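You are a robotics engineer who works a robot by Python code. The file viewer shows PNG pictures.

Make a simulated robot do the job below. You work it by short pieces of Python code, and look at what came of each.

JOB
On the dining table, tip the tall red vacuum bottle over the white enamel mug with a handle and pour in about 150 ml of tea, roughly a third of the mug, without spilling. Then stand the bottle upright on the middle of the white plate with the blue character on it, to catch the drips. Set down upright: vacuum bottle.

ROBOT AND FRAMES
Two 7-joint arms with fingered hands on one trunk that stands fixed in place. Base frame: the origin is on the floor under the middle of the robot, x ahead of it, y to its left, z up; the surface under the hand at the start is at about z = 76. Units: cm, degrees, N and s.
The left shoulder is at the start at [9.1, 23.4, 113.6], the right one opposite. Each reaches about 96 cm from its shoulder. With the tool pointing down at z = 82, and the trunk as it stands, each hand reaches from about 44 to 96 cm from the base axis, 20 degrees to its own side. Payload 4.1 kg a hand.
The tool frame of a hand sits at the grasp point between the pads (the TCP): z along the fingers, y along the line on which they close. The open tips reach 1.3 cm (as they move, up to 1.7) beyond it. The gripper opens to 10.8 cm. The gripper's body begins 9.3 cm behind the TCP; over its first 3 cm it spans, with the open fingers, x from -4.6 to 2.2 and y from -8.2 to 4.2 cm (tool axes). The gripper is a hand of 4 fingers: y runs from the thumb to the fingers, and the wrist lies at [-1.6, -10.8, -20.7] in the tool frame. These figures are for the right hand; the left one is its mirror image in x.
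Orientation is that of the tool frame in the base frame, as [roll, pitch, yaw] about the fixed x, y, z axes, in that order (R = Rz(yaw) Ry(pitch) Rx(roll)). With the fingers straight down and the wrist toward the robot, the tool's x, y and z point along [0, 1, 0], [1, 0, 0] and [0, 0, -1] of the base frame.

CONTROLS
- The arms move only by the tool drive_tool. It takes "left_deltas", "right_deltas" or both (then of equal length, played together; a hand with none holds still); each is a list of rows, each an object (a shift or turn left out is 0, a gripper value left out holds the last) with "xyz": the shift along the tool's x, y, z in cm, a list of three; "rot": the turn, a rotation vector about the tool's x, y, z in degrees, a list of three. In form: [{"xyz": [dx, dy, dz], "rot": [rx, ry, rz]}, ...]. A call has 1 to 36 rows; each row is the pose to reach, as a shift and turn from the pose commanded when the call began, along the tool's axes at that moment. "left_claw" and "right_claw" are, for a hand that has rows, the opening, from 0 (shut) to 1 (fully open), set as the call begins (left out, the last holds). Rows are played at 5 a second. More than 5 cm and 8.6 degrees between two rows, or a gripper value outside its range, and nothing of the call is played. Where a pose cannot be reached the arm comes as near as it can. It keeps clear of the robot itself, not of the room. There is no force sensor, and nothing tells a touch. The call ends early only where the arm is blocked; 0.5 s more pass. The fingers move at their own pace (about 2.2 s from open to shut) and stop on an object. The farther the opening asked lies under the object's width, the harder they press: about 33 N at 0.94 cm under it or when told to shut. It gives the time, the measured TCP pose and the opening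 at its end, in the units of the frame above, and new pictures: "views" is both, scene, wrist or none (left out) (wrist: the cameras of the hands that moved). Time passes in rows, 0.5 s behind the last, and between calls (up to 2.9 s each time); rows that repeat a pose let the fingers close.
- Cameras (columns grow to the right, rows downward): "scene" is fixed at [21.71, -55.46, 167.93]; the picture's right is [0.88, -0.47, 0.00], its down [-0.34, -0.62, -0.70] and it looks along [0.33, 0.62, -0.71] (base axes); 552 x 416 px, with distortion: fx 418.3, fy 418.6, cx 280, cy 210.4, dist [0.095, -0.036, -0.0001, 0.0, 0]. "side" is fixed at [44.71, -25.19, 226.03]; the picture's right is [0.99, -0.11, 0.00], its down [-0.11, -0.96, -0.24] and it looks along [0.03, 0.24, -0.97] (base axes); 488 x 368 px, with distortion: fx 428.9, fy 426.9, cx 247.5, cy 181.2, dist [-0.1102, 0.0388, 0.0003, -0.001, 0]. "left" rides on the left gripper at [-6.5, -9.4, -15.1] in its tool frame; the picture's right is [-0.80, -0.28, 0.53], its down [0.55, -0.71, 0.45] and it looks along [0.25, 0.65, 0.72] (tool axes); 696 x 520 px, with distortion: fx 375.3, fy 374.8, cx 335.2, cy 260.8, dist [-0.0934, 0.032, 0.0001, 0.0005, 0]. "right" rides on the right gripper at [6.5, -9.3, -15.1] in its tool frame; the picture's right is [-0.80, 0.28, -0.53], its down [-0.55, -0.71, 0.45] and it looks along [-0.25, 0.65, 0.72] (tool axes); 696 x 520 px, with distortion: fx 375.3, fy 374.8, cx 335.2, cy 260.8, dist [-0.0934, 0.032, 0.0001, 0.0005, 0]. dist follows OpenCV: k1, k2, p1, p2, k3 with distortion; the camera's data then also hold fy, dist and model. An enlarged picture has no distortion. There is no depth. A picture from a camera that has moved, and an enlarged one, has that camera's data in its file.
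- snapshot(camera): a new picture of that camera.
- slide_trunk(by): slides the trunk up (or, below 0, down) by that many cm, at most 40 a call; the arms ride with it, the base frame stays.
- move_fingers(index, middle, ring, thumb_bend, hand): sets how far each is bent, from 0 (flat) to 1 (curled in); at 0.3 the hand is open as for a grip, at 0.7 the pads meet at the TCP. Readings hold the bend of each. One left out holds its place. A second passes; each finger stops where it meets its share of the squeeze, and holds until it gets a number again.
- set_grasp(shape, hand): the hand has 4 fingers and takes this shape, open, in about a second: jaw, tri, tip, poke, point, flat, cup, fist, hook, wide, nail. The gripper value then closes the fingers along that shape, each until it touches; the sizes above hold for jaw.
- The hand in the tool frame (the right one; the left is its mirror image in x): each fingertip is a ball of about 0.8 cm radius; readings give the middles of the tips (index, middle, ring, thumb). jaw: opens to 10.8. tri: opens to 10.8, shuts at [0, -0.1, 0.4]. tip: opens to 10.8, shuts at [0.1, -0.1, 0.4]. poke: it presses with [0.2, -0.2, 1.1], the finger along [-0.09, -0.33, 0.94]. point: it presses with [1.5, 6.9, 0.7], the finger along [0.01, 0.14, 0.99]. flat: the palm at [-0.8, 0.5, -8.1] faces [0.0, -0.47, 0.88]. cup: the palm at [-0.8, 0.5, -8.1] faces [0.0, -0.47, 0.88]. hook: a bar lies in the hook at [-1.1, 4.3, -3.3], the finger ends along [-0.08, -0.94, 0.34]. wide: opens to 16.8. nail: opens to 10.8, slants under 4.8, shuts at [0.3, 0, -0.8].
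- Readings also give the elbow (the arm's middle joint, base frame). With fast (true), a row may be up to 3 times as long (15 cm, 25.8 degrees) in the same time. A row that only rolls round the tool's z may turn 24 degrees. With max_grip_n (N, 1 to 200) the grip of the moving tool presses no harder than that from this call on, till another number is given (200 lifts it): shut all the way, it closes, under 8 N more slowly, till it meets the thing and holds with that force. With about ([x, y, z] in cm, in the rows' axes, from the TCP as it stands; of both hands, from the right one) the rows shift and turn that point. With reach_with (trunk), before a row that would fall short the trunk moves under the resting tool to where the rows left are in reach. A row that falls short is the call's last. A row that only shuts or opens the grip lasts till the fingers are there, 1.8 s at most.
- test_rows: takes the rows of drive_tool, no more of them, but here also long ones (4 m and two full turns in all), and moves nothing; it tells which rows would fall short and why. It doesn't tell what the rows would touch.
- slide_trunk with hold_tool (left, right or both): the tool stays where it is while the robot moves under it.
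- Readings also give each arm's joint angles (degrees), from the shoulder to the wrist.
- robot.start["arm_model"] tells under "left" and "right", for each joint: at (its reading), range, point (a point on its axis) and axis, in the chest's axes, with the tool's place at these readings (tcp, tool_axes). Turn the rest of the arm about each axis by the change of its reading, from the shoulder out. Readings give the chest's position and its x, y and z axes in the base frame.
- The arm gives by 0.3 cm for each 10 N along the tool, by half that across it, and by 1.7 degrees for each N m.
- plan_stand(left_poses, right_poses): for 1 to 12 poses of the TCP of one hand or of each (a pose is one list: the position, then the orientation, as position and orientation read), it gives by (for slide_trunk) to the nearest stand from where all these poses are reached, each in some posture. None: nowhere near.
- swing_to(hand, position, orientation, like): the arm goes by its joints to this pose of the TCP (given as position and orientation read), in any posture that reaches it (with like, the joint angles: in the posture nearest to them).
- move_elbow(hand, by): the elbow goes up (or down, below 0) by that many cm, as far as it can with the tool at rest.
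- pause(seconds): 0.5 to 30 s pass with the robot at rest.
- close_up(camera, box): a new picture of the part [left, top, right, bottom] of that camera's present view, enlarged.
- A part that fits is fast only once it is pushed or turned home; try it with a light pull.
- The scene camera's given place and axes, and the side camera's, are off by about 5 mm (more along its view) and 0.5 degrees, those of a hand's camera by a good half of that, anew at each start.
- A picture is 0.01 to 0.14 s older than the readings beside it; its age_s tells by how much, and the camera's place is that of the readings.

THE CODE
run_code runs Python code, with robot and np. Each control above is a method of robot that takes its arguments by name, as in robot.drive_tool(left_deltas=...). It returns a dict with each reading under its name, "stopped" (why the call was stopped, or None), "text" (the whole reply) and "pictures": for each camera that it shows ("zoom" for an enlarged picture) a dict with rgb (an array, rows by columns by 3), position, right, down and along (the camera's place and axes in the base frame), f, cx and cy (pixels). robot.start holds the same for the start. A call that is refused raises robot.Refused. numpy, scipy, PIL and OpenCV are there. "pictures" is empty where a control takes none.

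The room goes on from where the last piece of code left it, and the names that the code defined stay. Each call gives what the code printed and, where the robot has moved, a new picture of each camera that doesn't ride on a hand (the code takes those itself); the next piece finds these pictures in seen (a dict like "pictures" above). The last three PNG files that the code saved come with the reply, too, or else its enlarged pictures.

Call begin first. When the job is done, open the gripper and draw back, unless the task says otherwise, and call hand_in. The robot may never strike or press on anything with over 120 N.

Request:
begin()

```text
The code runs in /workdir/runs/start0.
clock: 0.0
left_position: [54.56, 23.66, 115.19]
left_orientation: [-179.8, 0.0, 90.0]
left_finger_gap: 10.77
left_shape: jaw
left_bend: [0.3, 0.3, 0.3, 0.3]
left_fingertips: [[-0.9, 6.06, 0.48], [0.94, 6.22, 0.49], [2.76, 6.22, -0.06], [0.67, -6.14, 0.18]]
left_joint angles: [80.3, 72.3, -34.9, 109.7, -99.9, 100.5, -128.4]
left_elbow: [32.75, 52.83, 121.02]
right_position: [64.22, -20.23, 108.79]
right_orientation: [180.0, 0.1, 90.0]
right_finger_gap: 10.79
right_shape: jaw
right_bend: [0.3, 0.3, 0.3, 0.3]
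right_fingertips: [[0.89, 6.09, 0.47], [-1.11, 6.19, 0.34], [-2.84, 6.23, -0.04], [-0.62, -6.04, 0.19]]
right_joint angles: [63.3, 43.9, -24.4, 118.4, 53.0, -115.5, 57.3]
right_elbow: [41.35, -42.71, 105.3]
trunk travel left (down, up): [-62.5, 31.5]
chest position: [0.45, 0.1, 111.79]
chest axes: [[1.0, -0.0004, -0.0042], [0.0004, 1.0, -0.0004], [0.0042, 0.0004, 1.0]]
at 0 s; pictures: scene, side
```

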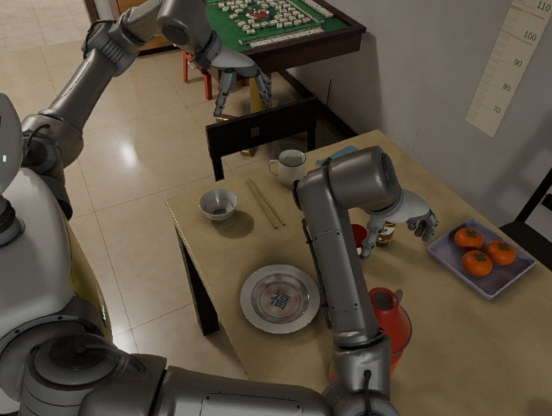

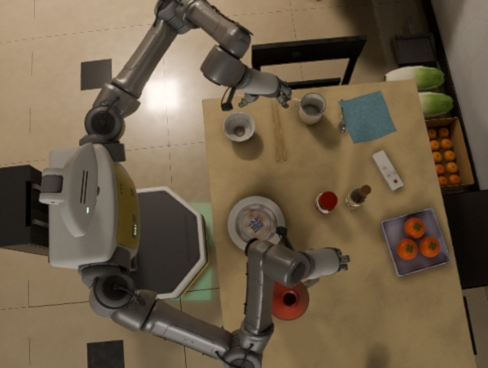

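```python
import json
from PIL import Image
print(robot.start.keys())
print(json.dumps(robot.start['arm_model'],default=str))
def save(p,name):
    Image.fromarray(np.asarray(p['rgb']).astype('uint8')).save(name)
r=robot.snapshot(camera='right'); pR0=r['pictures']['right']; save(pR0,'right0.png')
print({k:v for k,v in pR0.items() if k!='rgb'})
r=robot.snapshot(camera='left'); pL0=r['pictures']['left']; save(pL0,'left0.png')
r=robot.close_up(camera='scene',box=[220,130,480,410]); save(r['pictures']['zoom'],'z.png')
print({k:v for k,v in r['pictures']['zoom'].items() if k!='rgb'})
print(r['text'])
```

```text
dict_keys(['stopped', 'text', 'clock', 'left_position', 'left_orientation', 'left_finger_gap', 'left_shape', 'left_bend', 'left_fingertips', 'left_joint angles', 'left_elbow', 'right_position', 'right_orientation', 'right_finger_gap', 'right_shape', 'right_bend', 'right_fingertips', 'right_joint angles', 'right_elbow', 'trunk travel left (down, up)', 'chest position', 'chest axes', 'pictures', 'arm_model'])
{"left": {"at": [80.26, 72.3, -34.89, 109.71, -99.93, 100.51, -128.37], "range": [[-66.0, 170.0], [-23.0, 147.0], [-147.0, 147.0], [2.0, 144.0], [-164.0, 164.0], [-115.0, 115.0], [-172.0, 172.0]], "point": [[6.53, 16.52, 0.06], [8.66, 23.34, 1.8], [15.13, 32.67, 3.56], [32.11, 52.77, 9.55], [38.37, 46.47, 16.09], [42.7, 25.12, 24.55], [46.04, 25.12, 20.18]], "axis": [[0.0013, -0.9552, -0.2959], [0.1651, -0.2916, 0.9422], [-0.5632, -0.8121, -0.1527], [0.5697, -0.2477, -0.7837], [-0.3736, 0.7712, -0.5154], [0.6229, 0.6203, 0.4767], [-0.6077, -0.0002, 0.7942]], "slides": [false, false, false, false, false, false, false], "tcp": [53.67, 23.51, 3.93], "tool_axes": [[0.0003, 1.0, 0.0005], [1.0, -0.0003, 0.0074], [0.0074, 0.0005, -1.0]]}, "right": {"at": [63.25, 43.9, -24.39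, 118.38, 52.98, -115.54, 57.34], "range": [[-66.0, 170.0], [-23.0, 147.0], [-147.0, 147.0], [2.0, 144.0], [-164.0, 164.0], [-115.0, 115.0], [-172.0, 172.0]], "point": [[6.53, -16.61, 0.05], [8.46, -23.62, 1.2], [17.64, -29.91, -1.65], [40.85, -42.81, -6.44], [45.25, -35.45, 0.5], [52.4, -21.91, 18.15], [55.74, -21.91, 13.79]], "axis": [[-0.0012, -0.9555, 0.2951], [-0.4465, -0.2635, -0.8551], [0.7987, -0.5481, -0.2481], [-0.183, -0.6141, 0.7677], [0.1246, 0.7601, 0.6378], [0.6685, -0.5393, 0.5121], [0.6078, -0.0006, -0.7941]], "slides": [false, false, false, false, false, false, false], "tcp": [63.38, -20.3, -2.46], "tool_axes": [[0.0, 1.0, -0.0007], [1.0, 0.0, 0.0076], [0.0076, -0.0007, -1.0]]}}
{'position': array([ 54.92, -13.73, 123.87]), 'right': array([ 0.2808, -0.7979,  0.5335]), 'down': array([-0.7074, -0.5476, -0.4467]), 'along': array([ 0.6487, -0.252 , -0.7182]), 'f': 375.3, 'cx': 335.2, 'cy': 260.8, 'fy': 374.8, 'dist': array([-0.0934,  0.032 ,  0.0001,  0.0005,  0.    ]), 'model': 'radial', 'age_s': 0.049}
{'position': array([ 21.71, -55.46, 167.93]), 'right': array([ 0.8802, -0.4747,  0.    ]), 'down': array([-0.3369, -0.6247, -0.7045]), 'along': array([ 0.3344,  0.6201, -0.7097]), 'f': 633.6, 'cx': 172.7, 'cy': 121.1, 'age_s': 0.063}
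1.51 times; it has an f, cx and cy of its own
at 0 s; pictures: right0.png, left0.png, z.png
```

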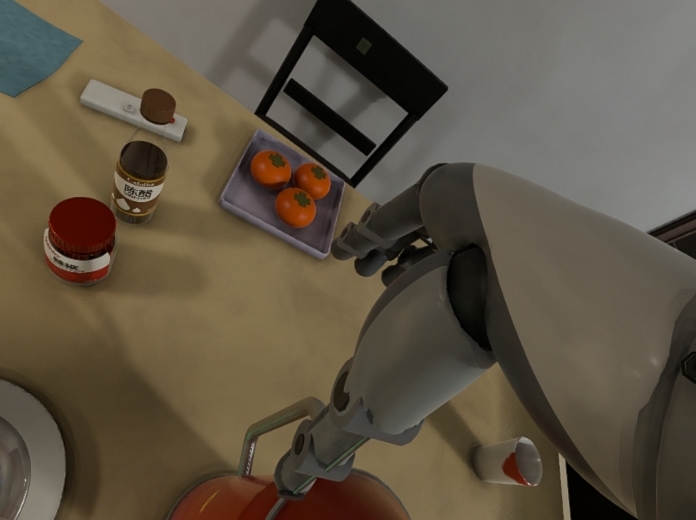

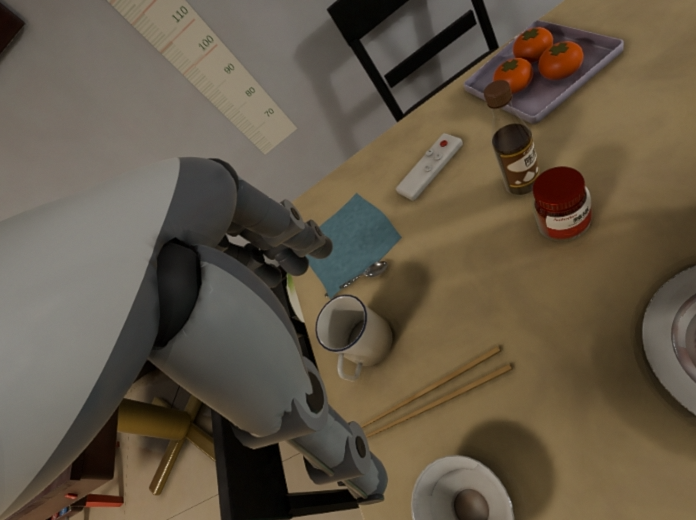

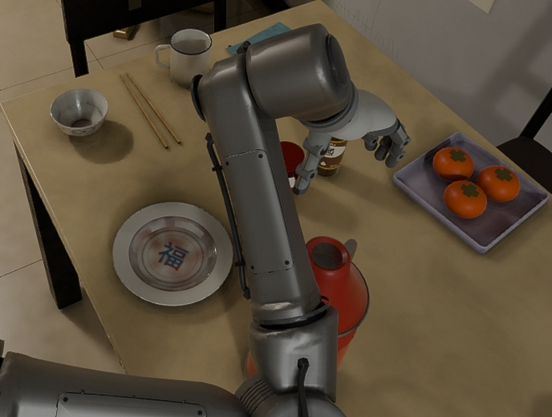

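```python
import cv2
from scipy.spatial.transform import Rotation as Rot
np.set_printoptions(precision=2,suppress=True,linewidth=160)
def camK(p):
    return np.array([[p['f'],0,p['cx']],[0,p.get('fy',p['f']),p['cy']],[0,0,1.]])
def camD(p):
    return np.array(p.get('dist',np.zeros(5)),float)
def camR(p):
    M=np.array([p['right'],p['down'],p['along']],float)
    return M
def ray(p,uv):
    n=cv2.undistortPointsIter(np.array([[uv]],float),camK(p),camD(p),None,None,(3,50,1e-9))[0,0]
    d=camR(p).T@np.array([n[0],n[1],1.])
    return np.array(p['position'],float),d/np.linalg.norm(d)
def proj(p,X):
    X=np.atleast_2d(np.array(X,float))
    Xc=(X-np.array(p['position']))@camR(p).T
    uv,_=cv2.projectPoints(Xc,np.zeros(3),np.zeros(3),camK(p),camD(p))
    return uv[:,0,:]
def onz(p,uv,z):
    o,d=ray(p,uv); return o+d*(z-o[2])/d[2]
def tri(*obs):
    A=np.zeros((3,3));b=np.zeros(3);rs=[]
    for p,uv in obs:
        o,d=ray(p,uv);M=np.eye(3)-np.outer(d,d);A+=M;b+=M@o;rs.append((o,d))
    X=np.linalg.solve(A,b)
    return X,np.array([np.linalg.norm(np.cross(X-o,d)) for o,d in rs])
S0=robot.start['pictures']['scene'];D0=robot.start['pictures']['side']
print('mouth',tri((S0,(383,299)),(D0,(290,298))))
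print('plate',tri((S0,(279,298)),(D0,(255,224))))
print('mug',tri((S0,(292,158)),(D0,(313,104)),(pL0,(342,323))))
print('jar',tri((D0,(327,201)),(pL0,(560,186)),(pR0,(82,221))))
print('vinegar',tri((D0,(366,189)),(pL0,(497,90)),(pR0,(158,101))))
print('chop',tri((D0,(278,161)),(pL0,(501,348)),(S0,(276,228))))
r=robot.close_up(camera='side',box=[220,190,370,340]); save(r['pictures']['zoom'],'z1.png')
r=robot.close_up(camera='side',box=[260,70,370,170]); save(r['pictures']['zoom'],'z2.png')
r=robot.close_up(camera='left',box=[290,270,420,400]); save(r['pictures']['zoom'],'z3.png')
```

```text
mouth (array([ 55.55, -29.38, 107.64]), array([0.25, 0.25]))
plate (array([49.41, -4.16, 78.17]), array([0.28, 0.28]))
mug (array([74.87, 35.3 , 85.41]), array([0.14, 0.12, 0.16]))
jar (array([74.56, -0.03, 84.92]), array([0.24, 0.13, 0.13]))
vinegar (array([85.  ,  0.17, 95.56]), array([0.17, 0.13, 0.19]))
chop (array([61.04, 17.95, 77.55]), array([0.54, 1.61, 1.12]))
at 0 s; pictures: z1.png, z2.png, z3.png
```

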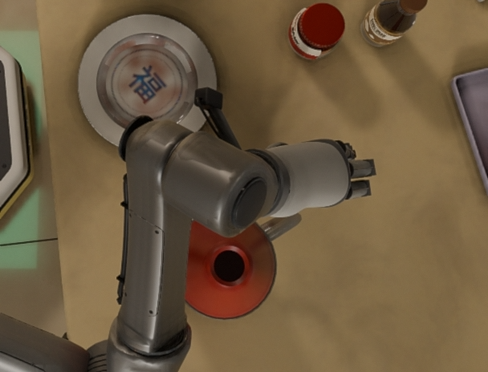

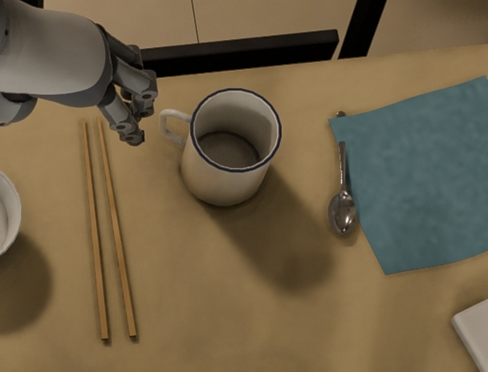

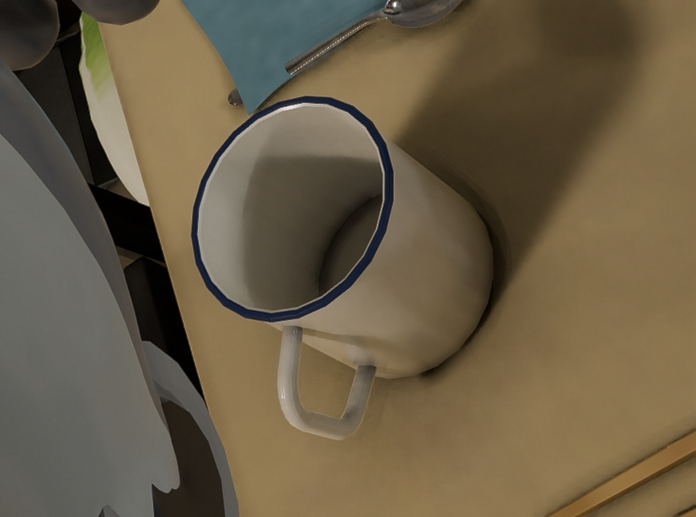

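```python
def Rof(o): return Rot.from_euler('xyz',o,degrees=True).as_matrix()
def Eof(R): return Rot.from_matrix(R).as_euler('xyz',degrees=True)
state={}
def upd(r):
    state['r']=r
    return r
def show(r,h=('left','right')):
    print('t',r.get('clock'),'stopped',r['stopped'])
    for k in h:
        print(k,r[k+'_position'],r[k+'_orientation'],'gap',r[k+'_finger_gap'],'j',r[k+'_joint angles'],'elb',r[k+'_elbow'])
    print('chest',r['chest position'])
r=upd(robot.slide_trunk(by=15)); show(r); print(r['text'])
r=robot.snapshot(camera='right'); pR1=r['pictures']['right']; save(pR1,'right1.png')
r=robot.close_up(camera='scene',box=[300,270,460,416]); save(r['pictures']['zoom'],'z.png')
```

```text
t 2.4 stopped None
left [54.76, 23.62, 130.09] [-179.7, 0.0, 90.0] gap 10.77 j [80.3, 72.3, -34.9, 109.6, -99.8, 100.5, -128.4] elb [32.6, 52.8, 136.14]
right [64.36, -20.22, 123.71] [-179.9, 0.1, 90.0] gap 10.79 j [63.3, 43.8, -24.4, 118.4, 53.0, -115.7, 57.4] elb [41.22, -42.65, 119.96]
chest [0.58, 0.08, 126.67]
clock: 2.4
left_position: [54.76, 23.62, 130.09]
left_orientation: [-179.7, 0.0, 90.0]
left_finger_gap: 10.77
left_shape: jaw
left_bend: [0.3, 0.3, 0.3, 0.3]
left_fingertips: [[-0.9, 6.06, 0.48], [0.94, 6.22, 0.49], [2.76, 6.22, -0.06], [0.67, -6.14, 0.18]]
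left_joint angles: [80.3, 72.3, -34.9, 109.6, -99.8, 100.5, -128.4]
left_elbow: [32.6, 52.8, 136.14]
right_position: [64.36, -20.22, 123.71]
right_orientation: [-179.9, 0.1, 90.0]
right_finger_gap: 10.79
right_shape: jaw
right_bend: [0.3, 0.3, 0.3, 0.3]
right_fingertips: [[0.89, 6.09, 0.47], [-1.11, 6.19, 0.34], [-2.84, 6.23, -0.04], [-0.62, -6.04, 0.19]]
right_joint angles: [63.3, 43.8, -24.4, 118.4, 53.0, -115.7, 57.4]
right_elbow: [41.22, -42.65, 119.96]
trunk travel left (down, up): [-77.5, 16.5]
chest position: [0.58, 0.08, 126.67]
chest axes: [[1.0, 0.0, -0.0045], [0.0, 1.0, -0.0004], [0.0045, 0.0004, 1.0]]
at 2 s; pictures: scene, side, right1.png, z.png
```

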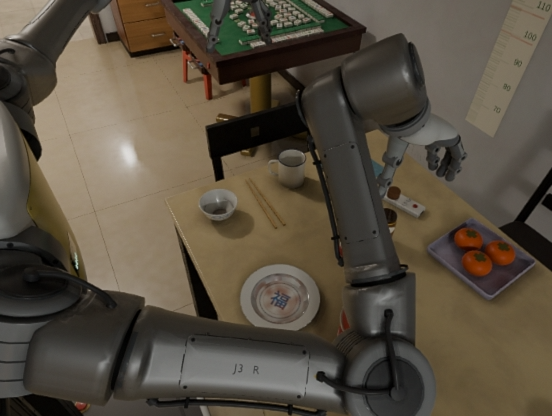

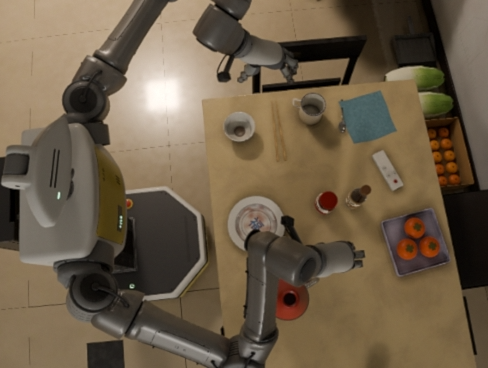

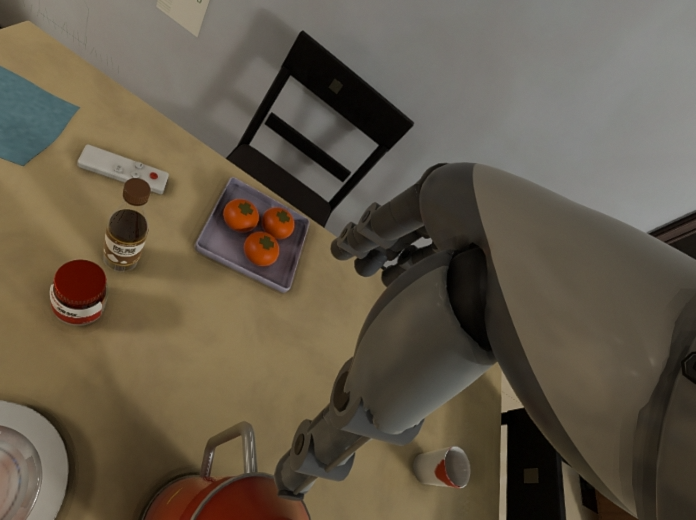

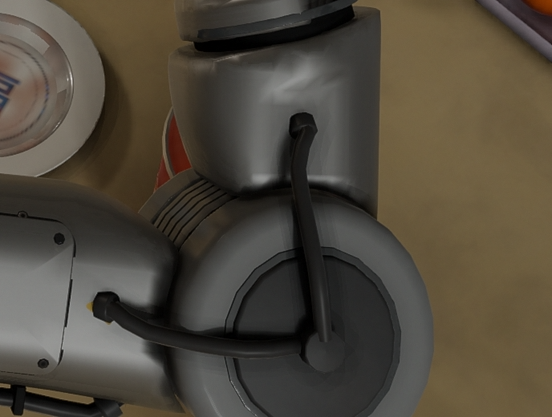

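```python
AM=robot.start['arm_model']
def fk_chest(h,q,full=False):
    m=AM[h]; R=np.eye(3); t=np.zeros(3); pts=[];axs=[]
    for i in range(7):
        a=np.array(m['axis'][i]);a=a/np.linalg.norm(a);p=np.array(m['point'][i])
        pts.append(R@p+t);axs.append(R@a)
        Ri=Rot.from_rotvec(a*np.radians(q[i]-m['at'][i])).as_matrix()
        t=R@(p-Ri@p)+t; R=R@Ri
    P=R@np.array(m['tcp'])+t; T=R@np.array(m['tool_axes']).T
    if full: return P,T,np.array(pts),np.array(axs)
    return P,T
def fk(h,q,chest):
    P,T,pts,axs=fk_chest(h,q,True)
    return P+chest,T,pts+chest,axs
r=state['r']
for h in ('left','right'):
    P,T,pts,axs=fk(h,r[h+'_joint angles'],np.array(r['chest position']));print(P,Eof(T));print(pts)
from scipy.optimize import least_squares
def ik(h,P,T,chest,q0,w=0.002,margin=2):
    rg=np.array(AM[h]['range']);lo=rg[:,0]+margin;hi=rg[:,1]-margin
    q0=np.clip(q0,lo+1e-3,hi-1e-3)
    def f(q):
        p,t=fk_chest(h,q)
        return np.r_[p+chest-P,np.degrees(Rot.from_matrix(t@T.T).as_rotvec())*0.5,w*(q-q0)]
    s=least_squares(f,q0,bounds=(lo,hi),max_nfev=60)
    return s.x,np.linalg.norm(s.fun[:6])
cmd={h:(np.array(r[h+'_position']),Rof(r[h+'_orientation'])) for h in ('left','right')}
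def sync(h,r=None):
    r=r or state['r']; cmd[h]=(np.array(r[h+'_position']),Rof(r[h+'_orientation']))
def rows_for(h,poses):
    P0,R0=cmd[h]
    return [{'xyz':[float(x) for x in R0.T@(np.array(P)-P0)],'rot':[float(x) for x in np.degrees(Rot.from_matrix(R0.T@R).as_rotvec())]} for P,R in poses]
def interp(A,B,step=3.0,astep=6.0,nmin=1):
    P0,R0=A;P1,R1=B;P1=np.array(P1,float)
    rv=Rot.from_matrix(R0.T@R1).as_rotvec()
    n=max(nmin,int(np.ceil(np.linalg.norm(P1-P0)/step)),int(np.ceil(np.degrees(np.linalg.norm(rv))/astep)))
    return [(P0+(P1-P0)*k/n,R0@Rot.from_rotvec(rv*k/n).as_matrix()) for k in range(1,n+1)]
def play(h,poses,claw=None,**kw):
    r=None
    for i in range(0,len(poses),36):
        ch=poses[i:i+36]
        a={h+'_deltas':rows_for(h,ch)}
        if claw is not None: a[h+'_claw']=claw
        r=upd(robot.drive_tool(**a,**kw))
        cmd[h]=(np.array(ch[-1][0],float),ch[-1][1])
        e=np.linalg.norm(np.array(r[h+'_position'])-cmd[h][0]); ea=np.degrees(Rot.from_matrix(Rof(r[h+'_orientation'])@cmd[h][1].T).magnitude())
        if r['stopped'] or e>1.5 or ea>6:
            print('!! stop',r['stopped'],e,ea,r['text'][:600]); break
    return r
def move(h,P,R=None,step=3.0,astep=6.0,claw=None,**kw):
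    if R is None: R=cmd[h][1]
    return play(h,interp(cmd[h],(P,R),step,astep),claw,**kw)
def test(h,poses):
    return robot.test_rows(**{h+'_deltas':rows_for(h,poses)})['text']
CAM={'left':(np.array([-6.5,-9.4,-15.1]),np.array([[-0.80,-0.28,0.53],[0.55,-0.71,0.45],[0.25,0.65,0.72]])),
     'right':(np.array([6.5,-9.3,-15.1]),np.array([[-0.80,0.28,-0.53],[-0.55,-0.71,0.45],[-0.25,0.65,0.72]]))}
def snap(c,name=None):
    p=robot.snapshot(camera=c)['pictures'][c]
    if name: save(p,name)
    return p
def zoom(c,box,name=None):
    p=robot.close_up(camera=c,box=[int(b) for b in box])['pictures']['zoom']
    if name: save(p,name)
    return p
print('handle', tri((pR0,(250,432)),(pR1,(212,441))), tri((pR0,(312,403)),(pR1,(247,427))))
```

```text
[ 54.24  23.58 130.64] [179.67   0.06  89.96]
[[  7.11  16.6  126.73]
 [  9.24  23.42 128.47]
 [ 15.71  32.75 130.24]
 [ 32.69  52.84 136.24]
 [ 38.96  46.56 142.78]
 [ 43.31  25.23 151.28]
 [ 46.64  25.22 146.9 ]]
[ 63.92 -20.16 124.21] [179.64   0.08  90.  ]
[[  7.11 -16.53 126.72]
 [  9.04 -23.54 127.87]
 [ 18.23 -29.81 125.02]
 [ 41.47 -42.67 120.23]
 [ 45.85 -35.3  127.17]
 [ 52.96 -21.76 144.83]
 [ 56.3  -21.76 140.47]]
handle (array([ 65.22, -26.72,  81.35]), array([0.1, 0.1])) (array([ 65.43, -25.97,  96.63]), array([0.11, 0.11]))
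at 2 s; pictures: none, as the robot has not moved
```

```python
Rl=Rof([180,0,25])
poses=interp(cmd['left'],(np.array([58,14,118.]),Rl))
print(test('left',poses))
```

```text
left hand would fall short: row 8, 9, 10, 11 (row 8: joint 7 at its end (1 is at the shoulder); short by 0.5 cm and 2.0 degrees; another posture of the arm reaches the last pose; with reach_with the robot looks for a place from which the rows are in reach)
left fingertips at the last pose, as now bent (base frame): [[59.6, 8.0, 117.9], [61.3, 8.7, 117.9], [63.0, 9.5, 118.3], [55.9, 19.8, 118.0]]
at 2 s; pictures: scene, side
```

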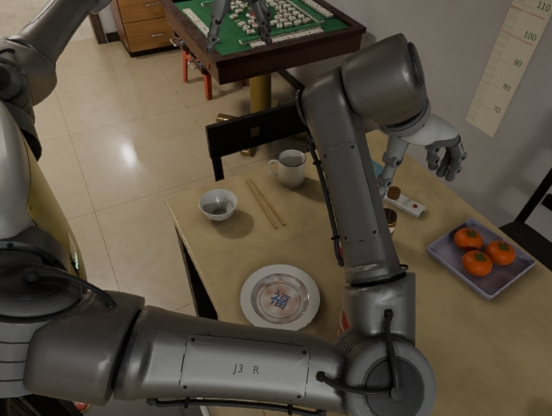

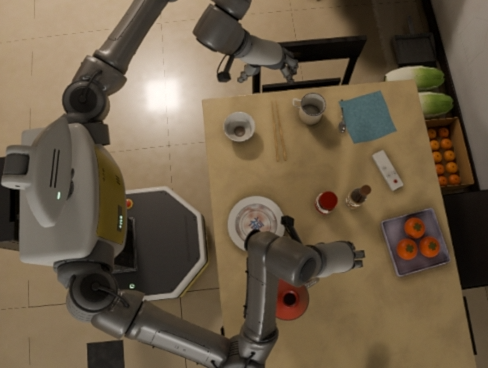

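```python
def orth(M):
    u,s,vt=np.linalg.svd(M);return u@vt
# refine camera mounts from a picture
for h,p in (('left',pL0),('right',pR0)):
    R=Rof(robot.start[h+'_orientation']);P=np.array(robot.start[h+'_position'])
    CAM[h]=(R.T@(np.array(p['position'])-P),orth(camR(p)@R)); print(CAM[h])
def camof(h,P,R):
    c,M=CAM[h]; MM=M@R.T
    return dict(position=P+R@c,right=MM[0],down=MM[1],along=MM[2],f=375.3,fy=374.8,cx=335.2,cy=260.8,dist=np.array([-0.0934,0.032,0.0001,0.0005,0]))
def lookik(h,cpos,tgt,uv,chest,q0,w=0.01,wp=1.0):
    rg=np.array(AM[h]['range']);lo=rg[:,0]+8;hi=rg[:,1]-8
    q0=np.clip(q0,lo+1e-3,hi-1e-3)
    dn=np.array([(uv[0]-335.2)/375,(uv[1]-260.8)/375,1]);dn/=np.linalg.norm(dn)
    def f(q):
        p,t=fk_chest(h,q);c=camof(h,p+chest,t)
        d=np.array(tgt)-c['position'];d/=np.linalg.norm(d)
        return np.r_[wp*(c['position']-cpos),50*(camR(c)@d-dn),w*(q-q0)]
    s=least_squares(f,q0,bounds=(lo,hi),max_nfev=100)
    P,T,pts,_=fk(h,s.x,chest)
    return s.x,P,T,pts,np.linalg.norm(s.fun[:6])
chest=np.array(state['r']['chest position'])
q0=np.array(state['r']['left_joint angles'])
for cp in ([55,15,120],[60,15,112],[50,12,118]):
  for qq in (q0,):
    q,P,T,pts,e=lookik('left',np.array(cp),[57,-29,92],(480,260),chest,qq)
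    print(cp,q,P,Eof(T),e,'elb',pts[3],'wr',pts[5])
```

```text
(array([ -6.44,  -9.42, -15.14]), array([[-0.8 , -0.28,  0.53],
       [ 0.55, -0.7 ,  0.45],
       [ 0.25,  0.65,  0.72]]))
(array([  6.47,  -9.3 , -15.09]), array([[-0.8 ,  0.28, -0.53],
       [-0.55, -0.71,  0.45],
       [-0.25,  0.65,  0.72]]))
[55, 15, 120] [  36.84   43.55  -31.76   97.24  -87.23   63.87 -124.23] [ 53.98   4.16 104.49] [-129.12   51.58  116.82] 0.012715926611308583 elb [ 31.66  46.47 106.6 ] wr [ 54.19  24.23 116.55]
[60, 15, 112] [  32.62   35.56  -32.83   85.56  -80.34   65.94 -119.96] [54.73  1.96 99.3 ] [-97.78  43.08 145.36] 0.012784584603810862 elb [ 30.5   42.6  101.95] wr [ 56.99  23.55 108.07]
[50, 12, 118] [  34.63   43.12  -34.25  104.1   -97.15   55.11 -126.77] [ 52.34   1.42 102.45] [-150.65   54.65   98.21] 0.015952730447353455 elb [ 30.59  46.44 105.43] wr [ 50.19  21.29 114.64]
at 2 s; pictures: none, as the robot has not moved
```

```python
def swing(h,P,T,q=None):
    a=dict(hand=h,position=[float(x) for x in P],orientation=[float(x) for x in Eof(T)])
    if q is not None: a['like']=[float(x) for x in q]
    r=upd(robot.swing_to(**a)); cmd[h]=(np.array(P,float),T); show(r,[h]); return r
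q,P,T,pts,e=lookik('left',np.array([55,15,120]),[57,-29,92],(480,260),chest,q0)
r=swing('left',P,T,q)
pL1=snap('left','left1.png')
uv=proj(pL1,[[55.5,-29.4,76],[55.5,-29.4,108]]);print(uv)
c=uv.mean(0)
zL1=zoom('left',[c[0]-160,c[1]-140,c[0]+160,c[1]+140],'z.png')
```

```text
t 5.1 stopped None
left [53.94, 4.15, 104.46] [-129.4, 51.8, 116.8] gap 10.77 j [37.0, 44.6, -32.4, 98.3, -87.0, 62.7, -123.8] elb [31.64, 46.93, 107.35]
chest [0.65, 0.13, 126.83]
[[399.42 294.07]
 [614.85 230.11]]
at 5 s; pictures: scene, side, left1.png, z.png
```

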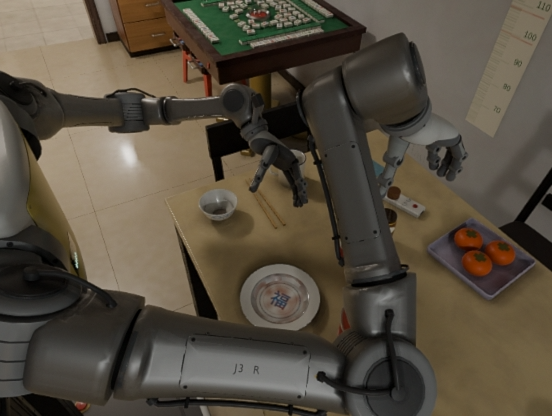

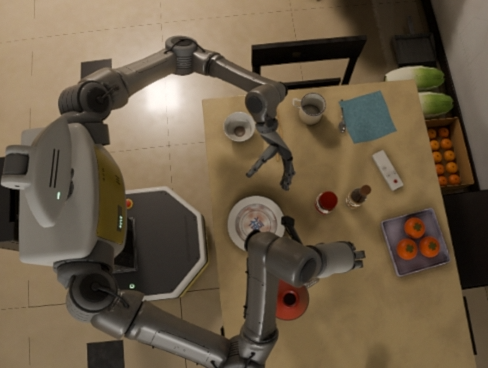

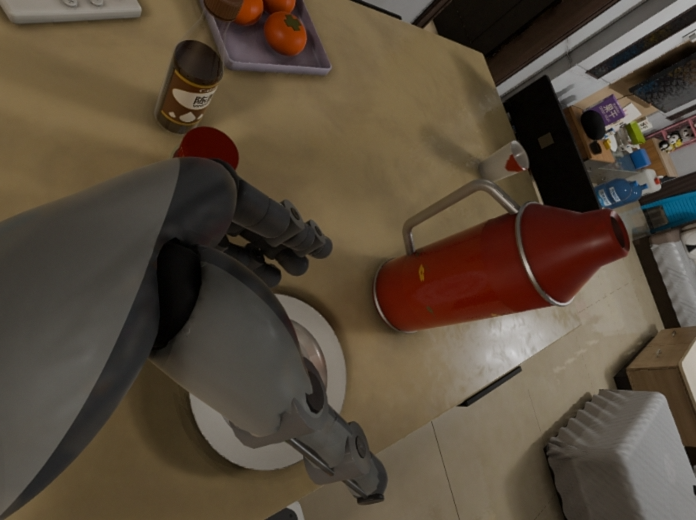

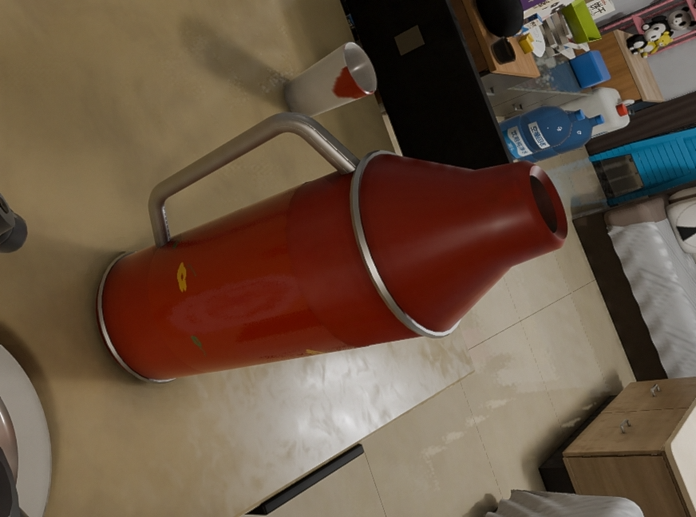

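```python
zL1a=zoom('left',[500,185,660,320],'za.png')
zL1b=zoom('left',[360,215,520,345],'zb.png')
zD1=zoom('side',[255,265,325,330],'zc.png')
```

```text
at 5 s; pictures: za.png, zb.png, zc.png
```

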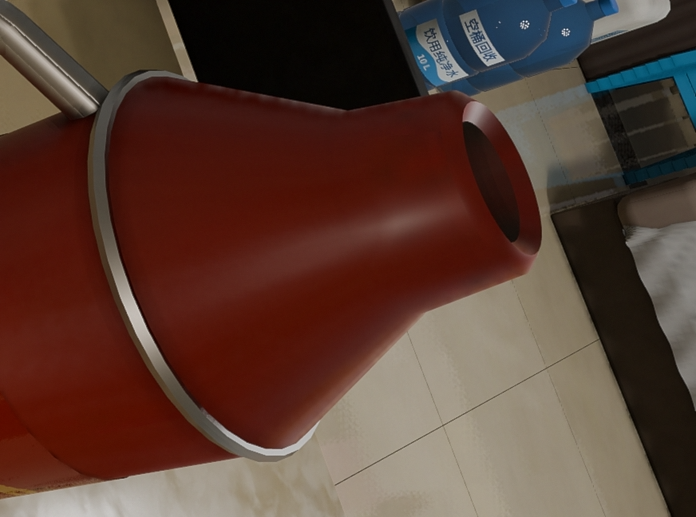

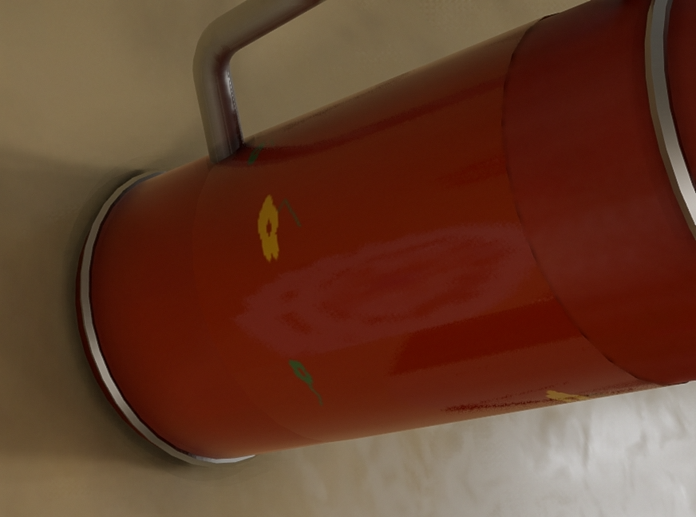

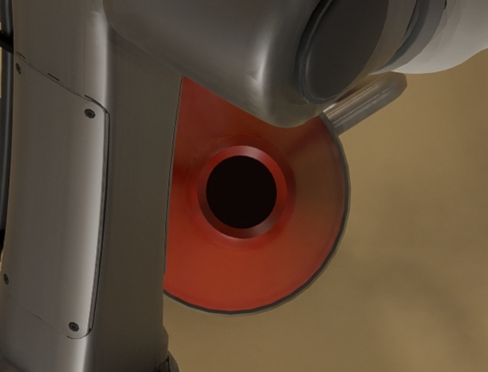

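```python
M,e=tri((zL1a,(502,179)),(zD1,(242,192)));print('mouth',M,e)
def sil(p,uv,c):
    o,d=ray(p,uv); dh=d[:2]/np.linalg.norm(d[:2]); v=np.array(c[:2])-o[:2]
    s=v@dh; rr=dh[0]*v[1]-dh[1]*v[0]; z=o[2]+d[2]*s/np.linalg.norm(d[:2]); return round(rr,2),round(z,2)
for uv in [(160,171),(300,114),(450,52),(540,17),(255,455),(400,430),(550,403),(690,382)]: print(uv,sil(zL1b,uv,M))
for uv in [(20,128),(180,74),(350,110),(455,91),(472,101),(531,258),(526,273),(425,312),(313,432),(230,460),(20,495)]: print(uv,sil(zL1a,uv,M))
# rings
def ringfit(obs,x0):
    def f(x):
        out=[]
        for p,uv in obs:
            X=onz(p,uv,x[2]); out.append(np.hypot(X[0]-x[0],X[1]-x[1])-x[3])
        return out
    s=least_squares(f,x0);return s.x,np.abs(s.fun).max()
print('shoulder ring',ringfit([(zL1a,u) for u in [(150,72),(112,95),(90,150),(91,220),(112,295),(152,370),(205,437),(250,459),(290,455)]]+[(zD1,u) for u in [(338,135),(350,175),(348,220),(328,268),(285,304),(230,315),(180,305)]],[55,-29,99,6]))
print('mouth ring',ringfit([(zL1a,u) for u in [(472,101),(495,118),(525,165),(541,215),(537,252),(520,248),(463,120)]]+[(zD1,u) for u in [(242,146),(287,192),(242,238),(198,192)]],[55,-29,108,2]))
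print('inner ring',ringfit([(zL1a,u) for u in [(467,121),(490,140),(512,185),(520,225),(515,241)]]+[(zD1,u) for u in [(242,155),(277,192),(242,229),(206,192)]],[55,-29,108,2]))
for z in (75,75.5,76,76.5):
    X=np.array([onz(zL1b,u,z) for u in [(100,208),(80,260),(77,310),(88,360),(115,405)]]);print(z,np.hypot(X[:,0]-M[0],X[:,1]-M[1]))
```

```text
mouth [ 55.42 -29.76 108.32] [0.19 0.19]
(160, 171) (np.float64(-5.97), np.float64(77.59))
(300, 114) (np.float64(-5.98), np.float64(85.36))
(450, 52) (np.float64(-6.02), np.float64(92.14))
(540, 17) (np.float64(-5.97), np.float64(95.57))
(255, 455) (np.float64(6.3), np.float64(78.07))
(400, 430) (np.float64(6.27), np.float64(85.33))
(550, 403) (np.float64(6.2), np.float64(91.5))
(690, 382) (np.float64(6.27), np.float64(96.29))
(20, 128) (np.float64(-5.88), np.float64(96.66))
(180, 74) (np.float64(-5.58), np.float64(101.96))
(350, 110) (np.float64(-2.85), np.float64(105.66))
(455, 91) (np.float64(-2.42), np.float64(108.1))
(472, 101) (np.float64(-2.02), np.float64(108.35))
(531, 258) (np.float64(2.39), np.float64(108.28))
(526, 273) (np.float64(2.74), np.float64(108.07))
(425, 312) (np.float64(3.16), np.float64(105.59))
(313, 432) (np.float64(5.85), np.float64(101.98))
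(230, 460) (np.float64(6.26), np.float64(99.5))
(20, 495) (np.float64(6.26), np.float64(92.3))
shoulder ring (array([ 55.37, -29.66, 100.68,   6.4 ]), np.float64(0.35870261551960336))
mouth ring (array([ 55.38, -29.75, 108.35,   2.13]), np.float64(0.25956531068598965))
inner ring (array([ 55.41, -29.76, 108.02,   1.72]), np.float64(0.2229996923481843))
75 [5.68 5.31 5.28 5.37 5.4 ]
75.5 [5.83 5.65 5.71 5.8  5.77]
76 [6.02 6.   6.13 6.24 6.15]
76.5 [6.23 6.37 6.56 6.67 6.53]
at 5 s; pictures: none, as the robot has not moved
```

```python
BC=np.array([55.3,-29.7]);ZT=76.0
def Rz(a): return Rot.from_euler('z',a,degrees=True).as_matrix()
def Rgrip(th):
    c,s=np.cos(np.radians(th)),np.sin(np.radians(th))
    return np.array([[0,0,-1],[-s,c,0],[c,s,0]],float).T
def Rtilt(psi,t):
    ax=np.array([-np.sin(np.radians(psi)),np.cos(np.radians(psi)),0]); return Rot.from_rotvec(ax*np.radians(t)).as_matrix()
def pourpose(lip,psi,t,phi=0,hg=14.):
    u=np.array([np.cos(np.radians(psi)),np.sin(np.radians(psi)),0]);Rt=Rtilt(psi,t)
    P=np.array(lip)-Rt@(u*2.2+np.array([0,0,32.3-hg]))
    return P,Rt@Rgrip(psi-90+phi)
rng=np.random.default_rng(0)
def sols(h,P,T,chest,n=25):
    rg=np.array(AM[h]['range']);out=[]
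    for i in range(n):
        q,e=ik(h,P,T,chest,rg[:,0]+(rg[:,1]-rg[:,0])*rng.uniform(.15,.85,7),w=0.0005)
        if e<0.1:
            mg=np.minimum(q-rg[:,0],rg[:,1]-q).min(); out.append((mg,q,fk(h,q,chest)[2]))
    out.sort(key=lambda a:-a[0]);return out
ch=np.array([0.5,0.1,115.])
for h,th in (('right',10),('right',-10),('left',-30),('left',-45)):
    print(h,'grasp',th)
    for mg,q,pts in sols(h,np.r_[BC,90],Rgrip(th),ch)[:4]: print('  ',round(mg),q.round(),'elb',pts[3].round(),'wr',pts[5].round())
for h,psi,phi in (('right',62,0),('right',62,15),('left',60,0)):
  for t,L in ((60,97),(100,88)):
    print(h,'pour',psi,phi,t)
    P,T=pourpose([74.2,34,L],psi,t,phi)
    for mg,q,pts in sols(h,P,T,ch)[:4]: print('  ',round(mg),q.round(),'elb',pts[3].round(),'wr',pts[5].round())
```

```text
right grasp 10
   38 [ -6.  24.  13. 106. -75.  55.  17.] elb [  6. -40.  80.] wr [ 37. -44.  92.]
   38 [ -6.  25.  12. 106. -74.  54.  17.] elb [  6. -41.  80.] wr [ 37. -44.  92.]
   38 [ -7.  26.  11. 106. -72.  52.  16.] elb [  6. -41.  81.] wr [ 37. -44.  92.]
   38 [ -7.  27.  10. 106. -71.  51.  16.] elb [  5. -42.  81.] wr [ 37. -44.  92.]
right grasp -10
   28 [-12.  27.   4. 116. -92.  25.  33.] elb [  2. -41.  81.] wr [ 33. -37.  92.]
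   28 [-12.  38.  -5. 116. -85.  13.  31.] elb [  2. -47.  85.] wr [ 33. -37.  92.]
   28 [ -6.  62. -22. 116. -98. -11.  60.] elb [  7. -57.  96.] wr [ 33. -37.  92.]
   27 [ 12.  77. -52. 117. -86. -33.  58.] elb [ 14. -60. 105.] wr [ 33. -37.  92.]
left grasp -30
   4 [  57.  -19.  -95.   60.  -28. -104. -162.] elb [33.  4. 94.] wr [ 32. -29.  88.]
   4 [  78.  -19. -113.   68.    7. -111. -142.] elb [ 37.   2. 102.] wr [ 32. -29.  88.]
   3 [ 44. -20. -68.  77. 123.  96. -14.] elb [30.  5. 89.] wr [ 32. -29.  88.]
   2 [ 40. -21. -65.  78. 118.  93. -16.] elb [28.  5. 88.] wr [ 32. -29.  88.]
left grasp -45
   14 [  65.   -9. -103.   75.  -22.  -97. -156.] elb [39.  9. 97.] wr [ 33. -23.  88.]
   14 [  68.   -9. -105.   76.  -19.  -99. -153.] elb [39.  9. 98.] wr [ 33. -23.  88.]
   14 [  69.   -9. -106.   76.  -18.  -99. -153.] elb [40.  9. 99.] wr [ 33. -23.  88.]
   11 [  85.  -12. -119.   80.    4. -103. -136.] elb [ 41.   5. 107.] wr [ 33. -23.  88.]
right pour 62 0 60
   18 [ 82.  -5. -94.  73.  25. -90. -30.] elb [ 43.  -8. 107.] wr [ 46.  25. 100.]
   16 [ 74.  -7. -87.  71.  15. -93. -38.] elb [ 42.  -8. 103.] wr [ 46.  25. 100.]
   15 [ 72.  -8. -84.  70.  12. -93. -40.] elb [ 41.  -8. 102.] wr [ 46.  25. 100.]
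   15 [  99.   -8.  -97.   58. -135.   78.  144.] elb [ 42.  -3. 117.] wr [ 46.  25. 100.]
right pour 62 0 100
   8 [  96.  -15. -100.   57.   60.  -98.  -63.] elb [ 40.  -0. 113.] wr [ 49.  31. 104.]
   8 [  91.  -15.  -94.   55.   51. -101.  -66.] elb [ 40.  -1. 111.] wr [ 49.  31. 104.]
   7 [  88.  -16.  -91.   54.   46. -103.  -68.] elb [ 40.  -1. 109.] wr [ 49.  31. 104.]
   6 [  85.  -17.  -86.   53.   39. -105.  -71.] elb [ 39.  -1. 108.] wr [ 49.  31. 104.]
right pour 62 15 60
   25 [ 84.   2. -91.  83.  34. -81. -32.] elb [ 45. -12. 110.] wr [ 48.  21. 104.]
   25 [ 101.    2. -109.   86.   49.  -67.  -16.] elb [ 45.  -9. 120.] wr [ 48.  21. 104.]
   24 [ 78.   1. -84.  82.  28. -85. -39.] elb [ 44. -12. 106.] wr [ 48.  21. 104.]
   24 [ 106.    1. -114.   86.   53.  -62.  -12.] elb [ 44.  -8. 122.] wr [ 48.  21. 104.]
right pour 62 15 100
   10 [ 105.  -13. -102.   55.   82.  -88.  -66.] elb [ 40.   0. 118.] wr [ 53.  30. 109.]
   9 [  91.  -14.  -83.   53.   57. -101.  -72.] elb [ 40.  -2. 112.] wr [ 53.  30. 109.]
   9 [  89.  -14.  -80.   52.   53. -103.  -74.] elb [ 40.  -1. 111.] wr [ 53.  30. 109.]
   7 [  96.  -16.  -71.   29. -132.   96.   86.] elb [ 39.   0. 115.] wr [ 53.  30. 109.]
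left pour 60 0 60
   22 [  68.   65. -107.  122.  -10.  -58. -101.] elb [ 35.  52. 114.] wr [44. 24. 98.]
   22 [  65.   65. -103.  122.   -9.  -58. -104.] elb [ 34.  53. 112.] wr [44. 24. 98.]
   21 [  52.   64.  -86.  123.   -6.  -59. -117.] elb [ 31.  54. 107.] wr [44. 24. 98.]
   21 [  45.   62.  -77.  123.   -5.  -60. -124.] elb [ 30.  54. 104.] wr [44. 24. 98.]
left pour 60 0 100
   34 [  26.   52.  -21.  110. -119.   55.   14.] elb [25. 52. 95.] wr [ 48.  29. 104.]
   34 [  29.   55.  -25.  110. -118.   51.   16.] elb [25. 53. 97.] wr [ 48.  29. 104.]
   34 [  30.   57.  -28.  110. -118.   49.   18.] elb [26. 54. 99.] wr [ 48.  29. 104.]
   34 [  33.   61.  -33.  110. -117.   45.   21.] elb [ 26.  55. 101.] wr [ 48.  29. 104.]
at 5 s; pictures: none, as the robot has not moved
```

```python
def track(h,poses,chest,q0,verbose=4):
    rg=np.array(AM[h]['range']);mid=rg.mean(1);hw=(rg[:,1]-rg[:,0])/2;q=np.array(q0,float);out=[]
    for i,(P,T) in enumerate(poses):
        qp=q.copy()
        def f(x):
            p,t=fk_chest(h,x)
            return np.r_[p+chest-P,np.degrees(Rot.from_matrix(t@T.T).as_rotvec())*0.5,0.005*(x-qp),0.08*((x-mid)/hw)**3]
        s=least_squares(f,np.clip(q,rg[:,0]+1.01,rg[:,1]-1.01),bounds=(rg[:,0]+1,rg[:,1]-1),max_nfev=40);q=s.x
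        pts=fk(h,q,chest)[2];out.append((q,pts))
        if verbose and (i%verbose==0 or i==len(poses)-1): print(i,q.round(),'err %.2f dq %.0f'%(np.linalg.norm(s.fun[:6]),np.abs(q-qp).max()),'elb',pts[3].round(),'wr',pts[5].round())
    return out
psi,phi=63,8
G=(np.r_[BC,89.5],Rgrip(30))
seq=[pourpose([74.2,34,L],psi,t,phi,13.5) for t,L in ((100,88),(80,90),(60,97),(40,104))]
seq+=[(np.array([62,8,100.]),Rgrip(psi-90+phi)),(np.array([53,-15,98.]),Rgrip(5)),(np.r_[BC,96],Rgrip(30)),G,(np.r_[BC-14*np.array([np.cos(.52),np.sin(.52)]),89.5],Rgrip(30))]
poses=[seq[0]]
for a,b in zip(seq[:-1],seq[1:]): poses+=interp(a,b,3,6)
o=track('right',poses,ch,[96,-15,-100,57,60,-98,-63],2)
```

```text
0 [ 97. -12. -95.  60.  64. -97. -65.] err 0.00 dq 5 elb [ 41.  -2. 115.] wr [ 51.  30. 107.]
2 [ 94.  -7. -96.  69.  58. -92. -53.] err 0.00 dq 6 elb [ 43.  -5. 114.] wr [ 50.  28. 105.]
4 [ 91.  -4. -98.  75.  50. -88. -42.] err 0.00 dq 5 elb [ 44.  -7. 113.] wr [ 48.  25. 103.]
6 [ 90.  -1. -98.  79.  43. -85. -34.] err 0.00 dq 4 elb [ 45.  -9. 112.] wr [ 48.  24. 103.]
8 [ 88.   1. -98.  82.  35. -82. -25.] err 0.00 dq 4 elb [ 45. -10. 111.] wr [ 47.  22. 102.]
10 [ 86.   1. -98.  81.  27. -79. -18.] err 0.00 dq 4 elb [ 45. -11. 111.] wr [ 47.  22. 102.]
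12 [ 85.   0. -98.  79.  18. -76. -10.] err 0.00 dq 4 elb [ 45. -11. 109.] wr [ 47.  22. 101.]
14 [ 82.   8. -97.  92.   6. -81.  -1.] err 0.00 dq 6 elb [ 46. -17. 109.] wr [ 44.  16. 102.]
16 [ 78.  15. -96. 101.  -6. -85.   7.] err 0.00 dq 6 elb [ 46. -22. 108.] wr [ 42.  11. 102.]
18 [ 74.  21. -95. 109. -18. -87.  13.] err 0.00 dq 6 elb [ 46. -26. 106.] wr [ 40.   7. 102.]
20 [ 71.  29. -96. 117. -27. -86.  16.] err 0.00 dq 5 elb [ 45. -32. 106.] wr [ 38.   1. 101.]
22 [ 68.  39. -98. 125. -34. -79.  18.] err 0.00 dq 5 elb [ 43. -39. 106.] wr [ 37.  -6. 101.]
24 [  65.   51. -100.  130.  -42.  -70.   22.] err 0.00 dq 6 elb [ 39. -46. 108.] wr [ 35. -14. 101.]
26 [  62.   64. -100.  132.  -53.  -58.   31.] err 0.00 dq 6 elb [ 34. -52. 110.] wr [ 34. -21. 100.]
28 [  59.   76. -100.  131.  -70.  -46.   47.] err 0.00 dq 10 elb [ 28. -57. 114.] wr [ 33. -28. 100.]
30 [  65.   86. -101.  122.  -99.  -38.   83.] err 0.01 dq 19 elb [ 24. -59. 119.] wr [ 36. -35.  99.]
32 [  73.   89. -107.  113. -125.  -44.  112.] err 0.00 dq 13 elb [ 23. -59. 122.] wr [ 39. -42.  98.]
34 [  76.   89. -111.  102. -140.  -56.  129.] err 0.00 dq 7 elb [ 23. -59. 123.] wr [ 43. -49.  98.]
36 [  71.   85. -110.   98. -138.  -59.  124.] err 0.00 dq 3 elb [ 25. -58. 120.] wr [ 43. -49.  93.]
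38 [  67.   85. -111.   98. -139.  -62.  121.] err 0.00 dq 3 elb [ 24. -59. 119.] wr [ 40. -51.  91.]
40 [  64.   91. -112.  101. -142.  -65.  120.] err 0.00 dq 3 elb [ 21. -60. 120.] wr [ 35. -54.  91.]
42 [  61.   96. -114.  103. -145.  -69.  118.] err 0.00 dq 3 elb [ 17. -61. 121.] wr [ 31. -56.  91.]
at 5 s; pictures: none, as the robot has not moved
```

```python
print('glass',tri((pR0,(527,460)),(pR1,(456,467)),(pL1,(519,156))))
chest=np.array(state['r']['chest position'])
TH=30
zd=np.array([np.cos(np.radians(TH)),np.sin(np.radians(TH)),0])
Ppre=np.r_[BC,0]-16*zd
def handpts(h,P,T):
    s=1 if h=='right' else -1
    L=[[s*x,y,z] for x in (-5.1,2.5) for y in (-9.9,10.4) for z in (1,-5)]+[[s*6.5,-9.3,-15.1],[s*-1.6,-10.8,-20.7],[0,0,-10]]
    return P+np.array(L)@T.T
qa=np.array(state['r']['right_joint angles'])
for z in (128,):
    P=Ppre+[0,0,z]
    qb,e=ik('right',P,Rgrip(TH),chest,[61,96,-114,103,-145,-69,118]);print(qb,e)
    for s in np.linspace(0,1,11):
        p,t,pts,_=fk('right',qa+(qb-qa)*s,chest);hp=handpts('right',p,t)
        print(p.round(),'low',hp[:,2].min().round(),'elb',pts[3].round(),'wr',pts[5].round())
```

```text
glass (array([ 78.27, -70.41,  84.38]), array([0.16, 0.06, 0.1 ]))
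[  64.86  129.56  -78.72  119.43 -152.13  -65.34  161.83] 0.0010409220382730075
[ 64. -20. 124.] low 123.0 elb [ 41. -43. 120.] wr [ 53. -22. 145.]
[ 68. -29. 130.] low 125.0 elb [ 39. -47. 123.] wr [ 51. -24. 145.]
[ 69. -36. 137.] low 129.0 elb [ 36. -51. 125.] wr [ 49. -26. 145.]
[ 66. -42. 146.] low 135.0 elb [ 33. -54. 128.] wr [ 47. -28. 144.]
[ 61. -43. 154.] low 142.0 elb [ 29. -57. 131.] wr [ 45. -30. 142.]
[ 55. -41. 158.] low 140.0 elb [ 24. -58. 134.] wr [ 44. -32. 140.]
[ 50. -36. 159.] low 137.0 elb [ 19. -60. 136.] wr [ 42. -36. 137.]
[ 47. -32. 155.] low 134.0 elb [ 14. -60. 139.] wr [ 40. -40. 134.]
[ 45. -30. 147.] low 130.0 elb [  9. -60. 141.] wr [ 38. -46. 132.]
[ 44. -32. 138.] low 125.0 elb [  4. -59. 143.] wr [ 34. -52. 130.]
[ 41. -38. 128.] low 121.0 elb [ -1. -57. 144.] wr [ 29. -57. 130.]
at 5 s; pictures: none, as the robot has not moved
```

```python
P=Ppre+[0,0,126]
r=swing('right',P,Rgrip(TH),[65,115,-95,119,-145,-62,138])
r=upd(robot.set_grasp(shape='wide',hand='right'));print(r['right_fingertips'],r['right_bend'],r['right_finger_gap'])
pL2=snap('left','left1.png'); pR2=snap('right','right1.png')
```

```text
code13:3: UserWarning: Gimbal lock detected. Setting third angle to zero since it is not possible to uniquely determine all angles.
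  r=swing('right',P,Rgrip(TH),[65,115,-95,119,-145,-62,138])
t 9.5 stopped None
right [41.56, -37.73, 125.97] [16.1, 89.8, 46.1] gap 10.8 j [64.5, 128.3, -81.4, 119.8, -152.1, -65.1, 157.9] elb [-0.55, -57.13, 144.11]
chest [0.39, -0.15, 126.75]
[[0.88, 9.01, -1.8], [-0.99, 9.05, -1.81], [-2.79, 9.0, -2.15], [-0.96, -8.91, -1.32]] [0.13, 0.14, 0.12, 0.0] 15.68
at 11 s; pictures: scene, side, left1.png, right1.png
```

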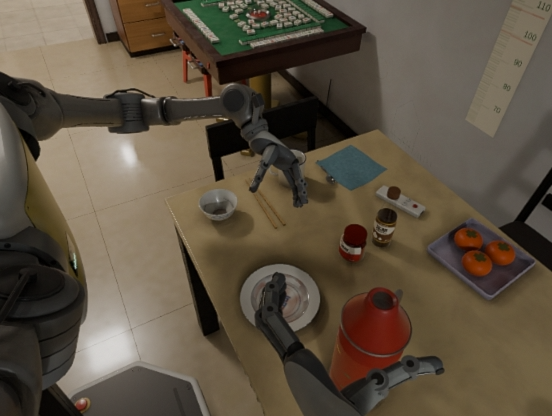

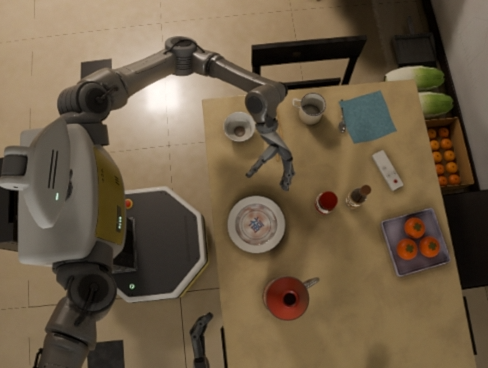

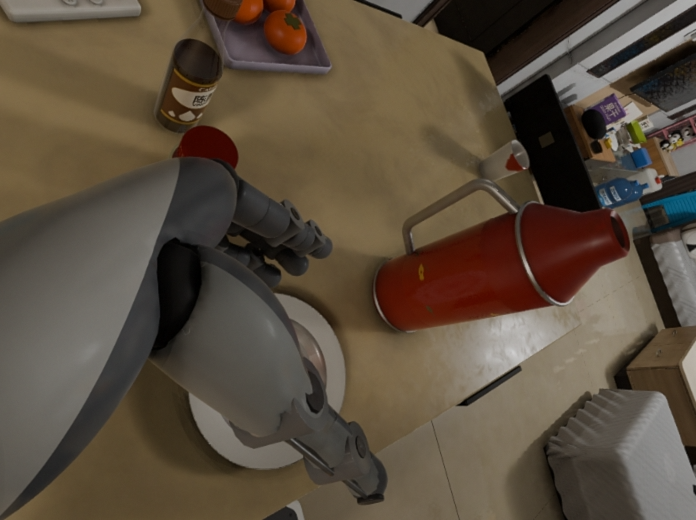

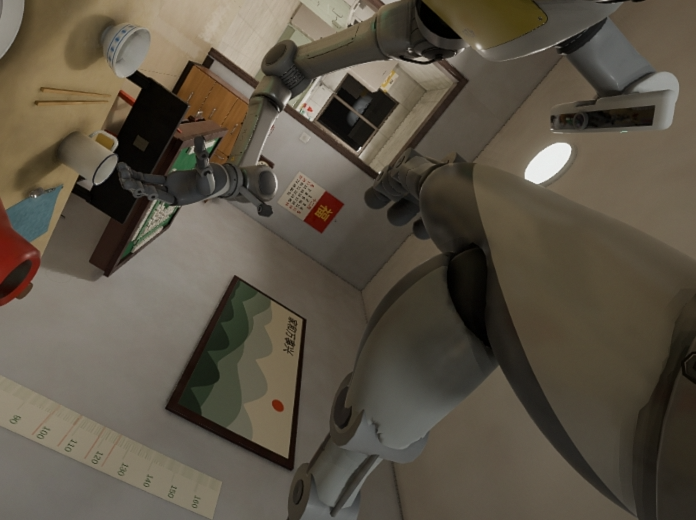

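```python
zD2=zoom('side',[180,260,330,368],'za.png')
zS2=zoom('scene',[225,245,335,345],'zb.png')
zD3=zoom('side',[215,185,300,262],'zc.png')
```

```text
at 11 s; pictures: za.png, zb.png, zc.png
```

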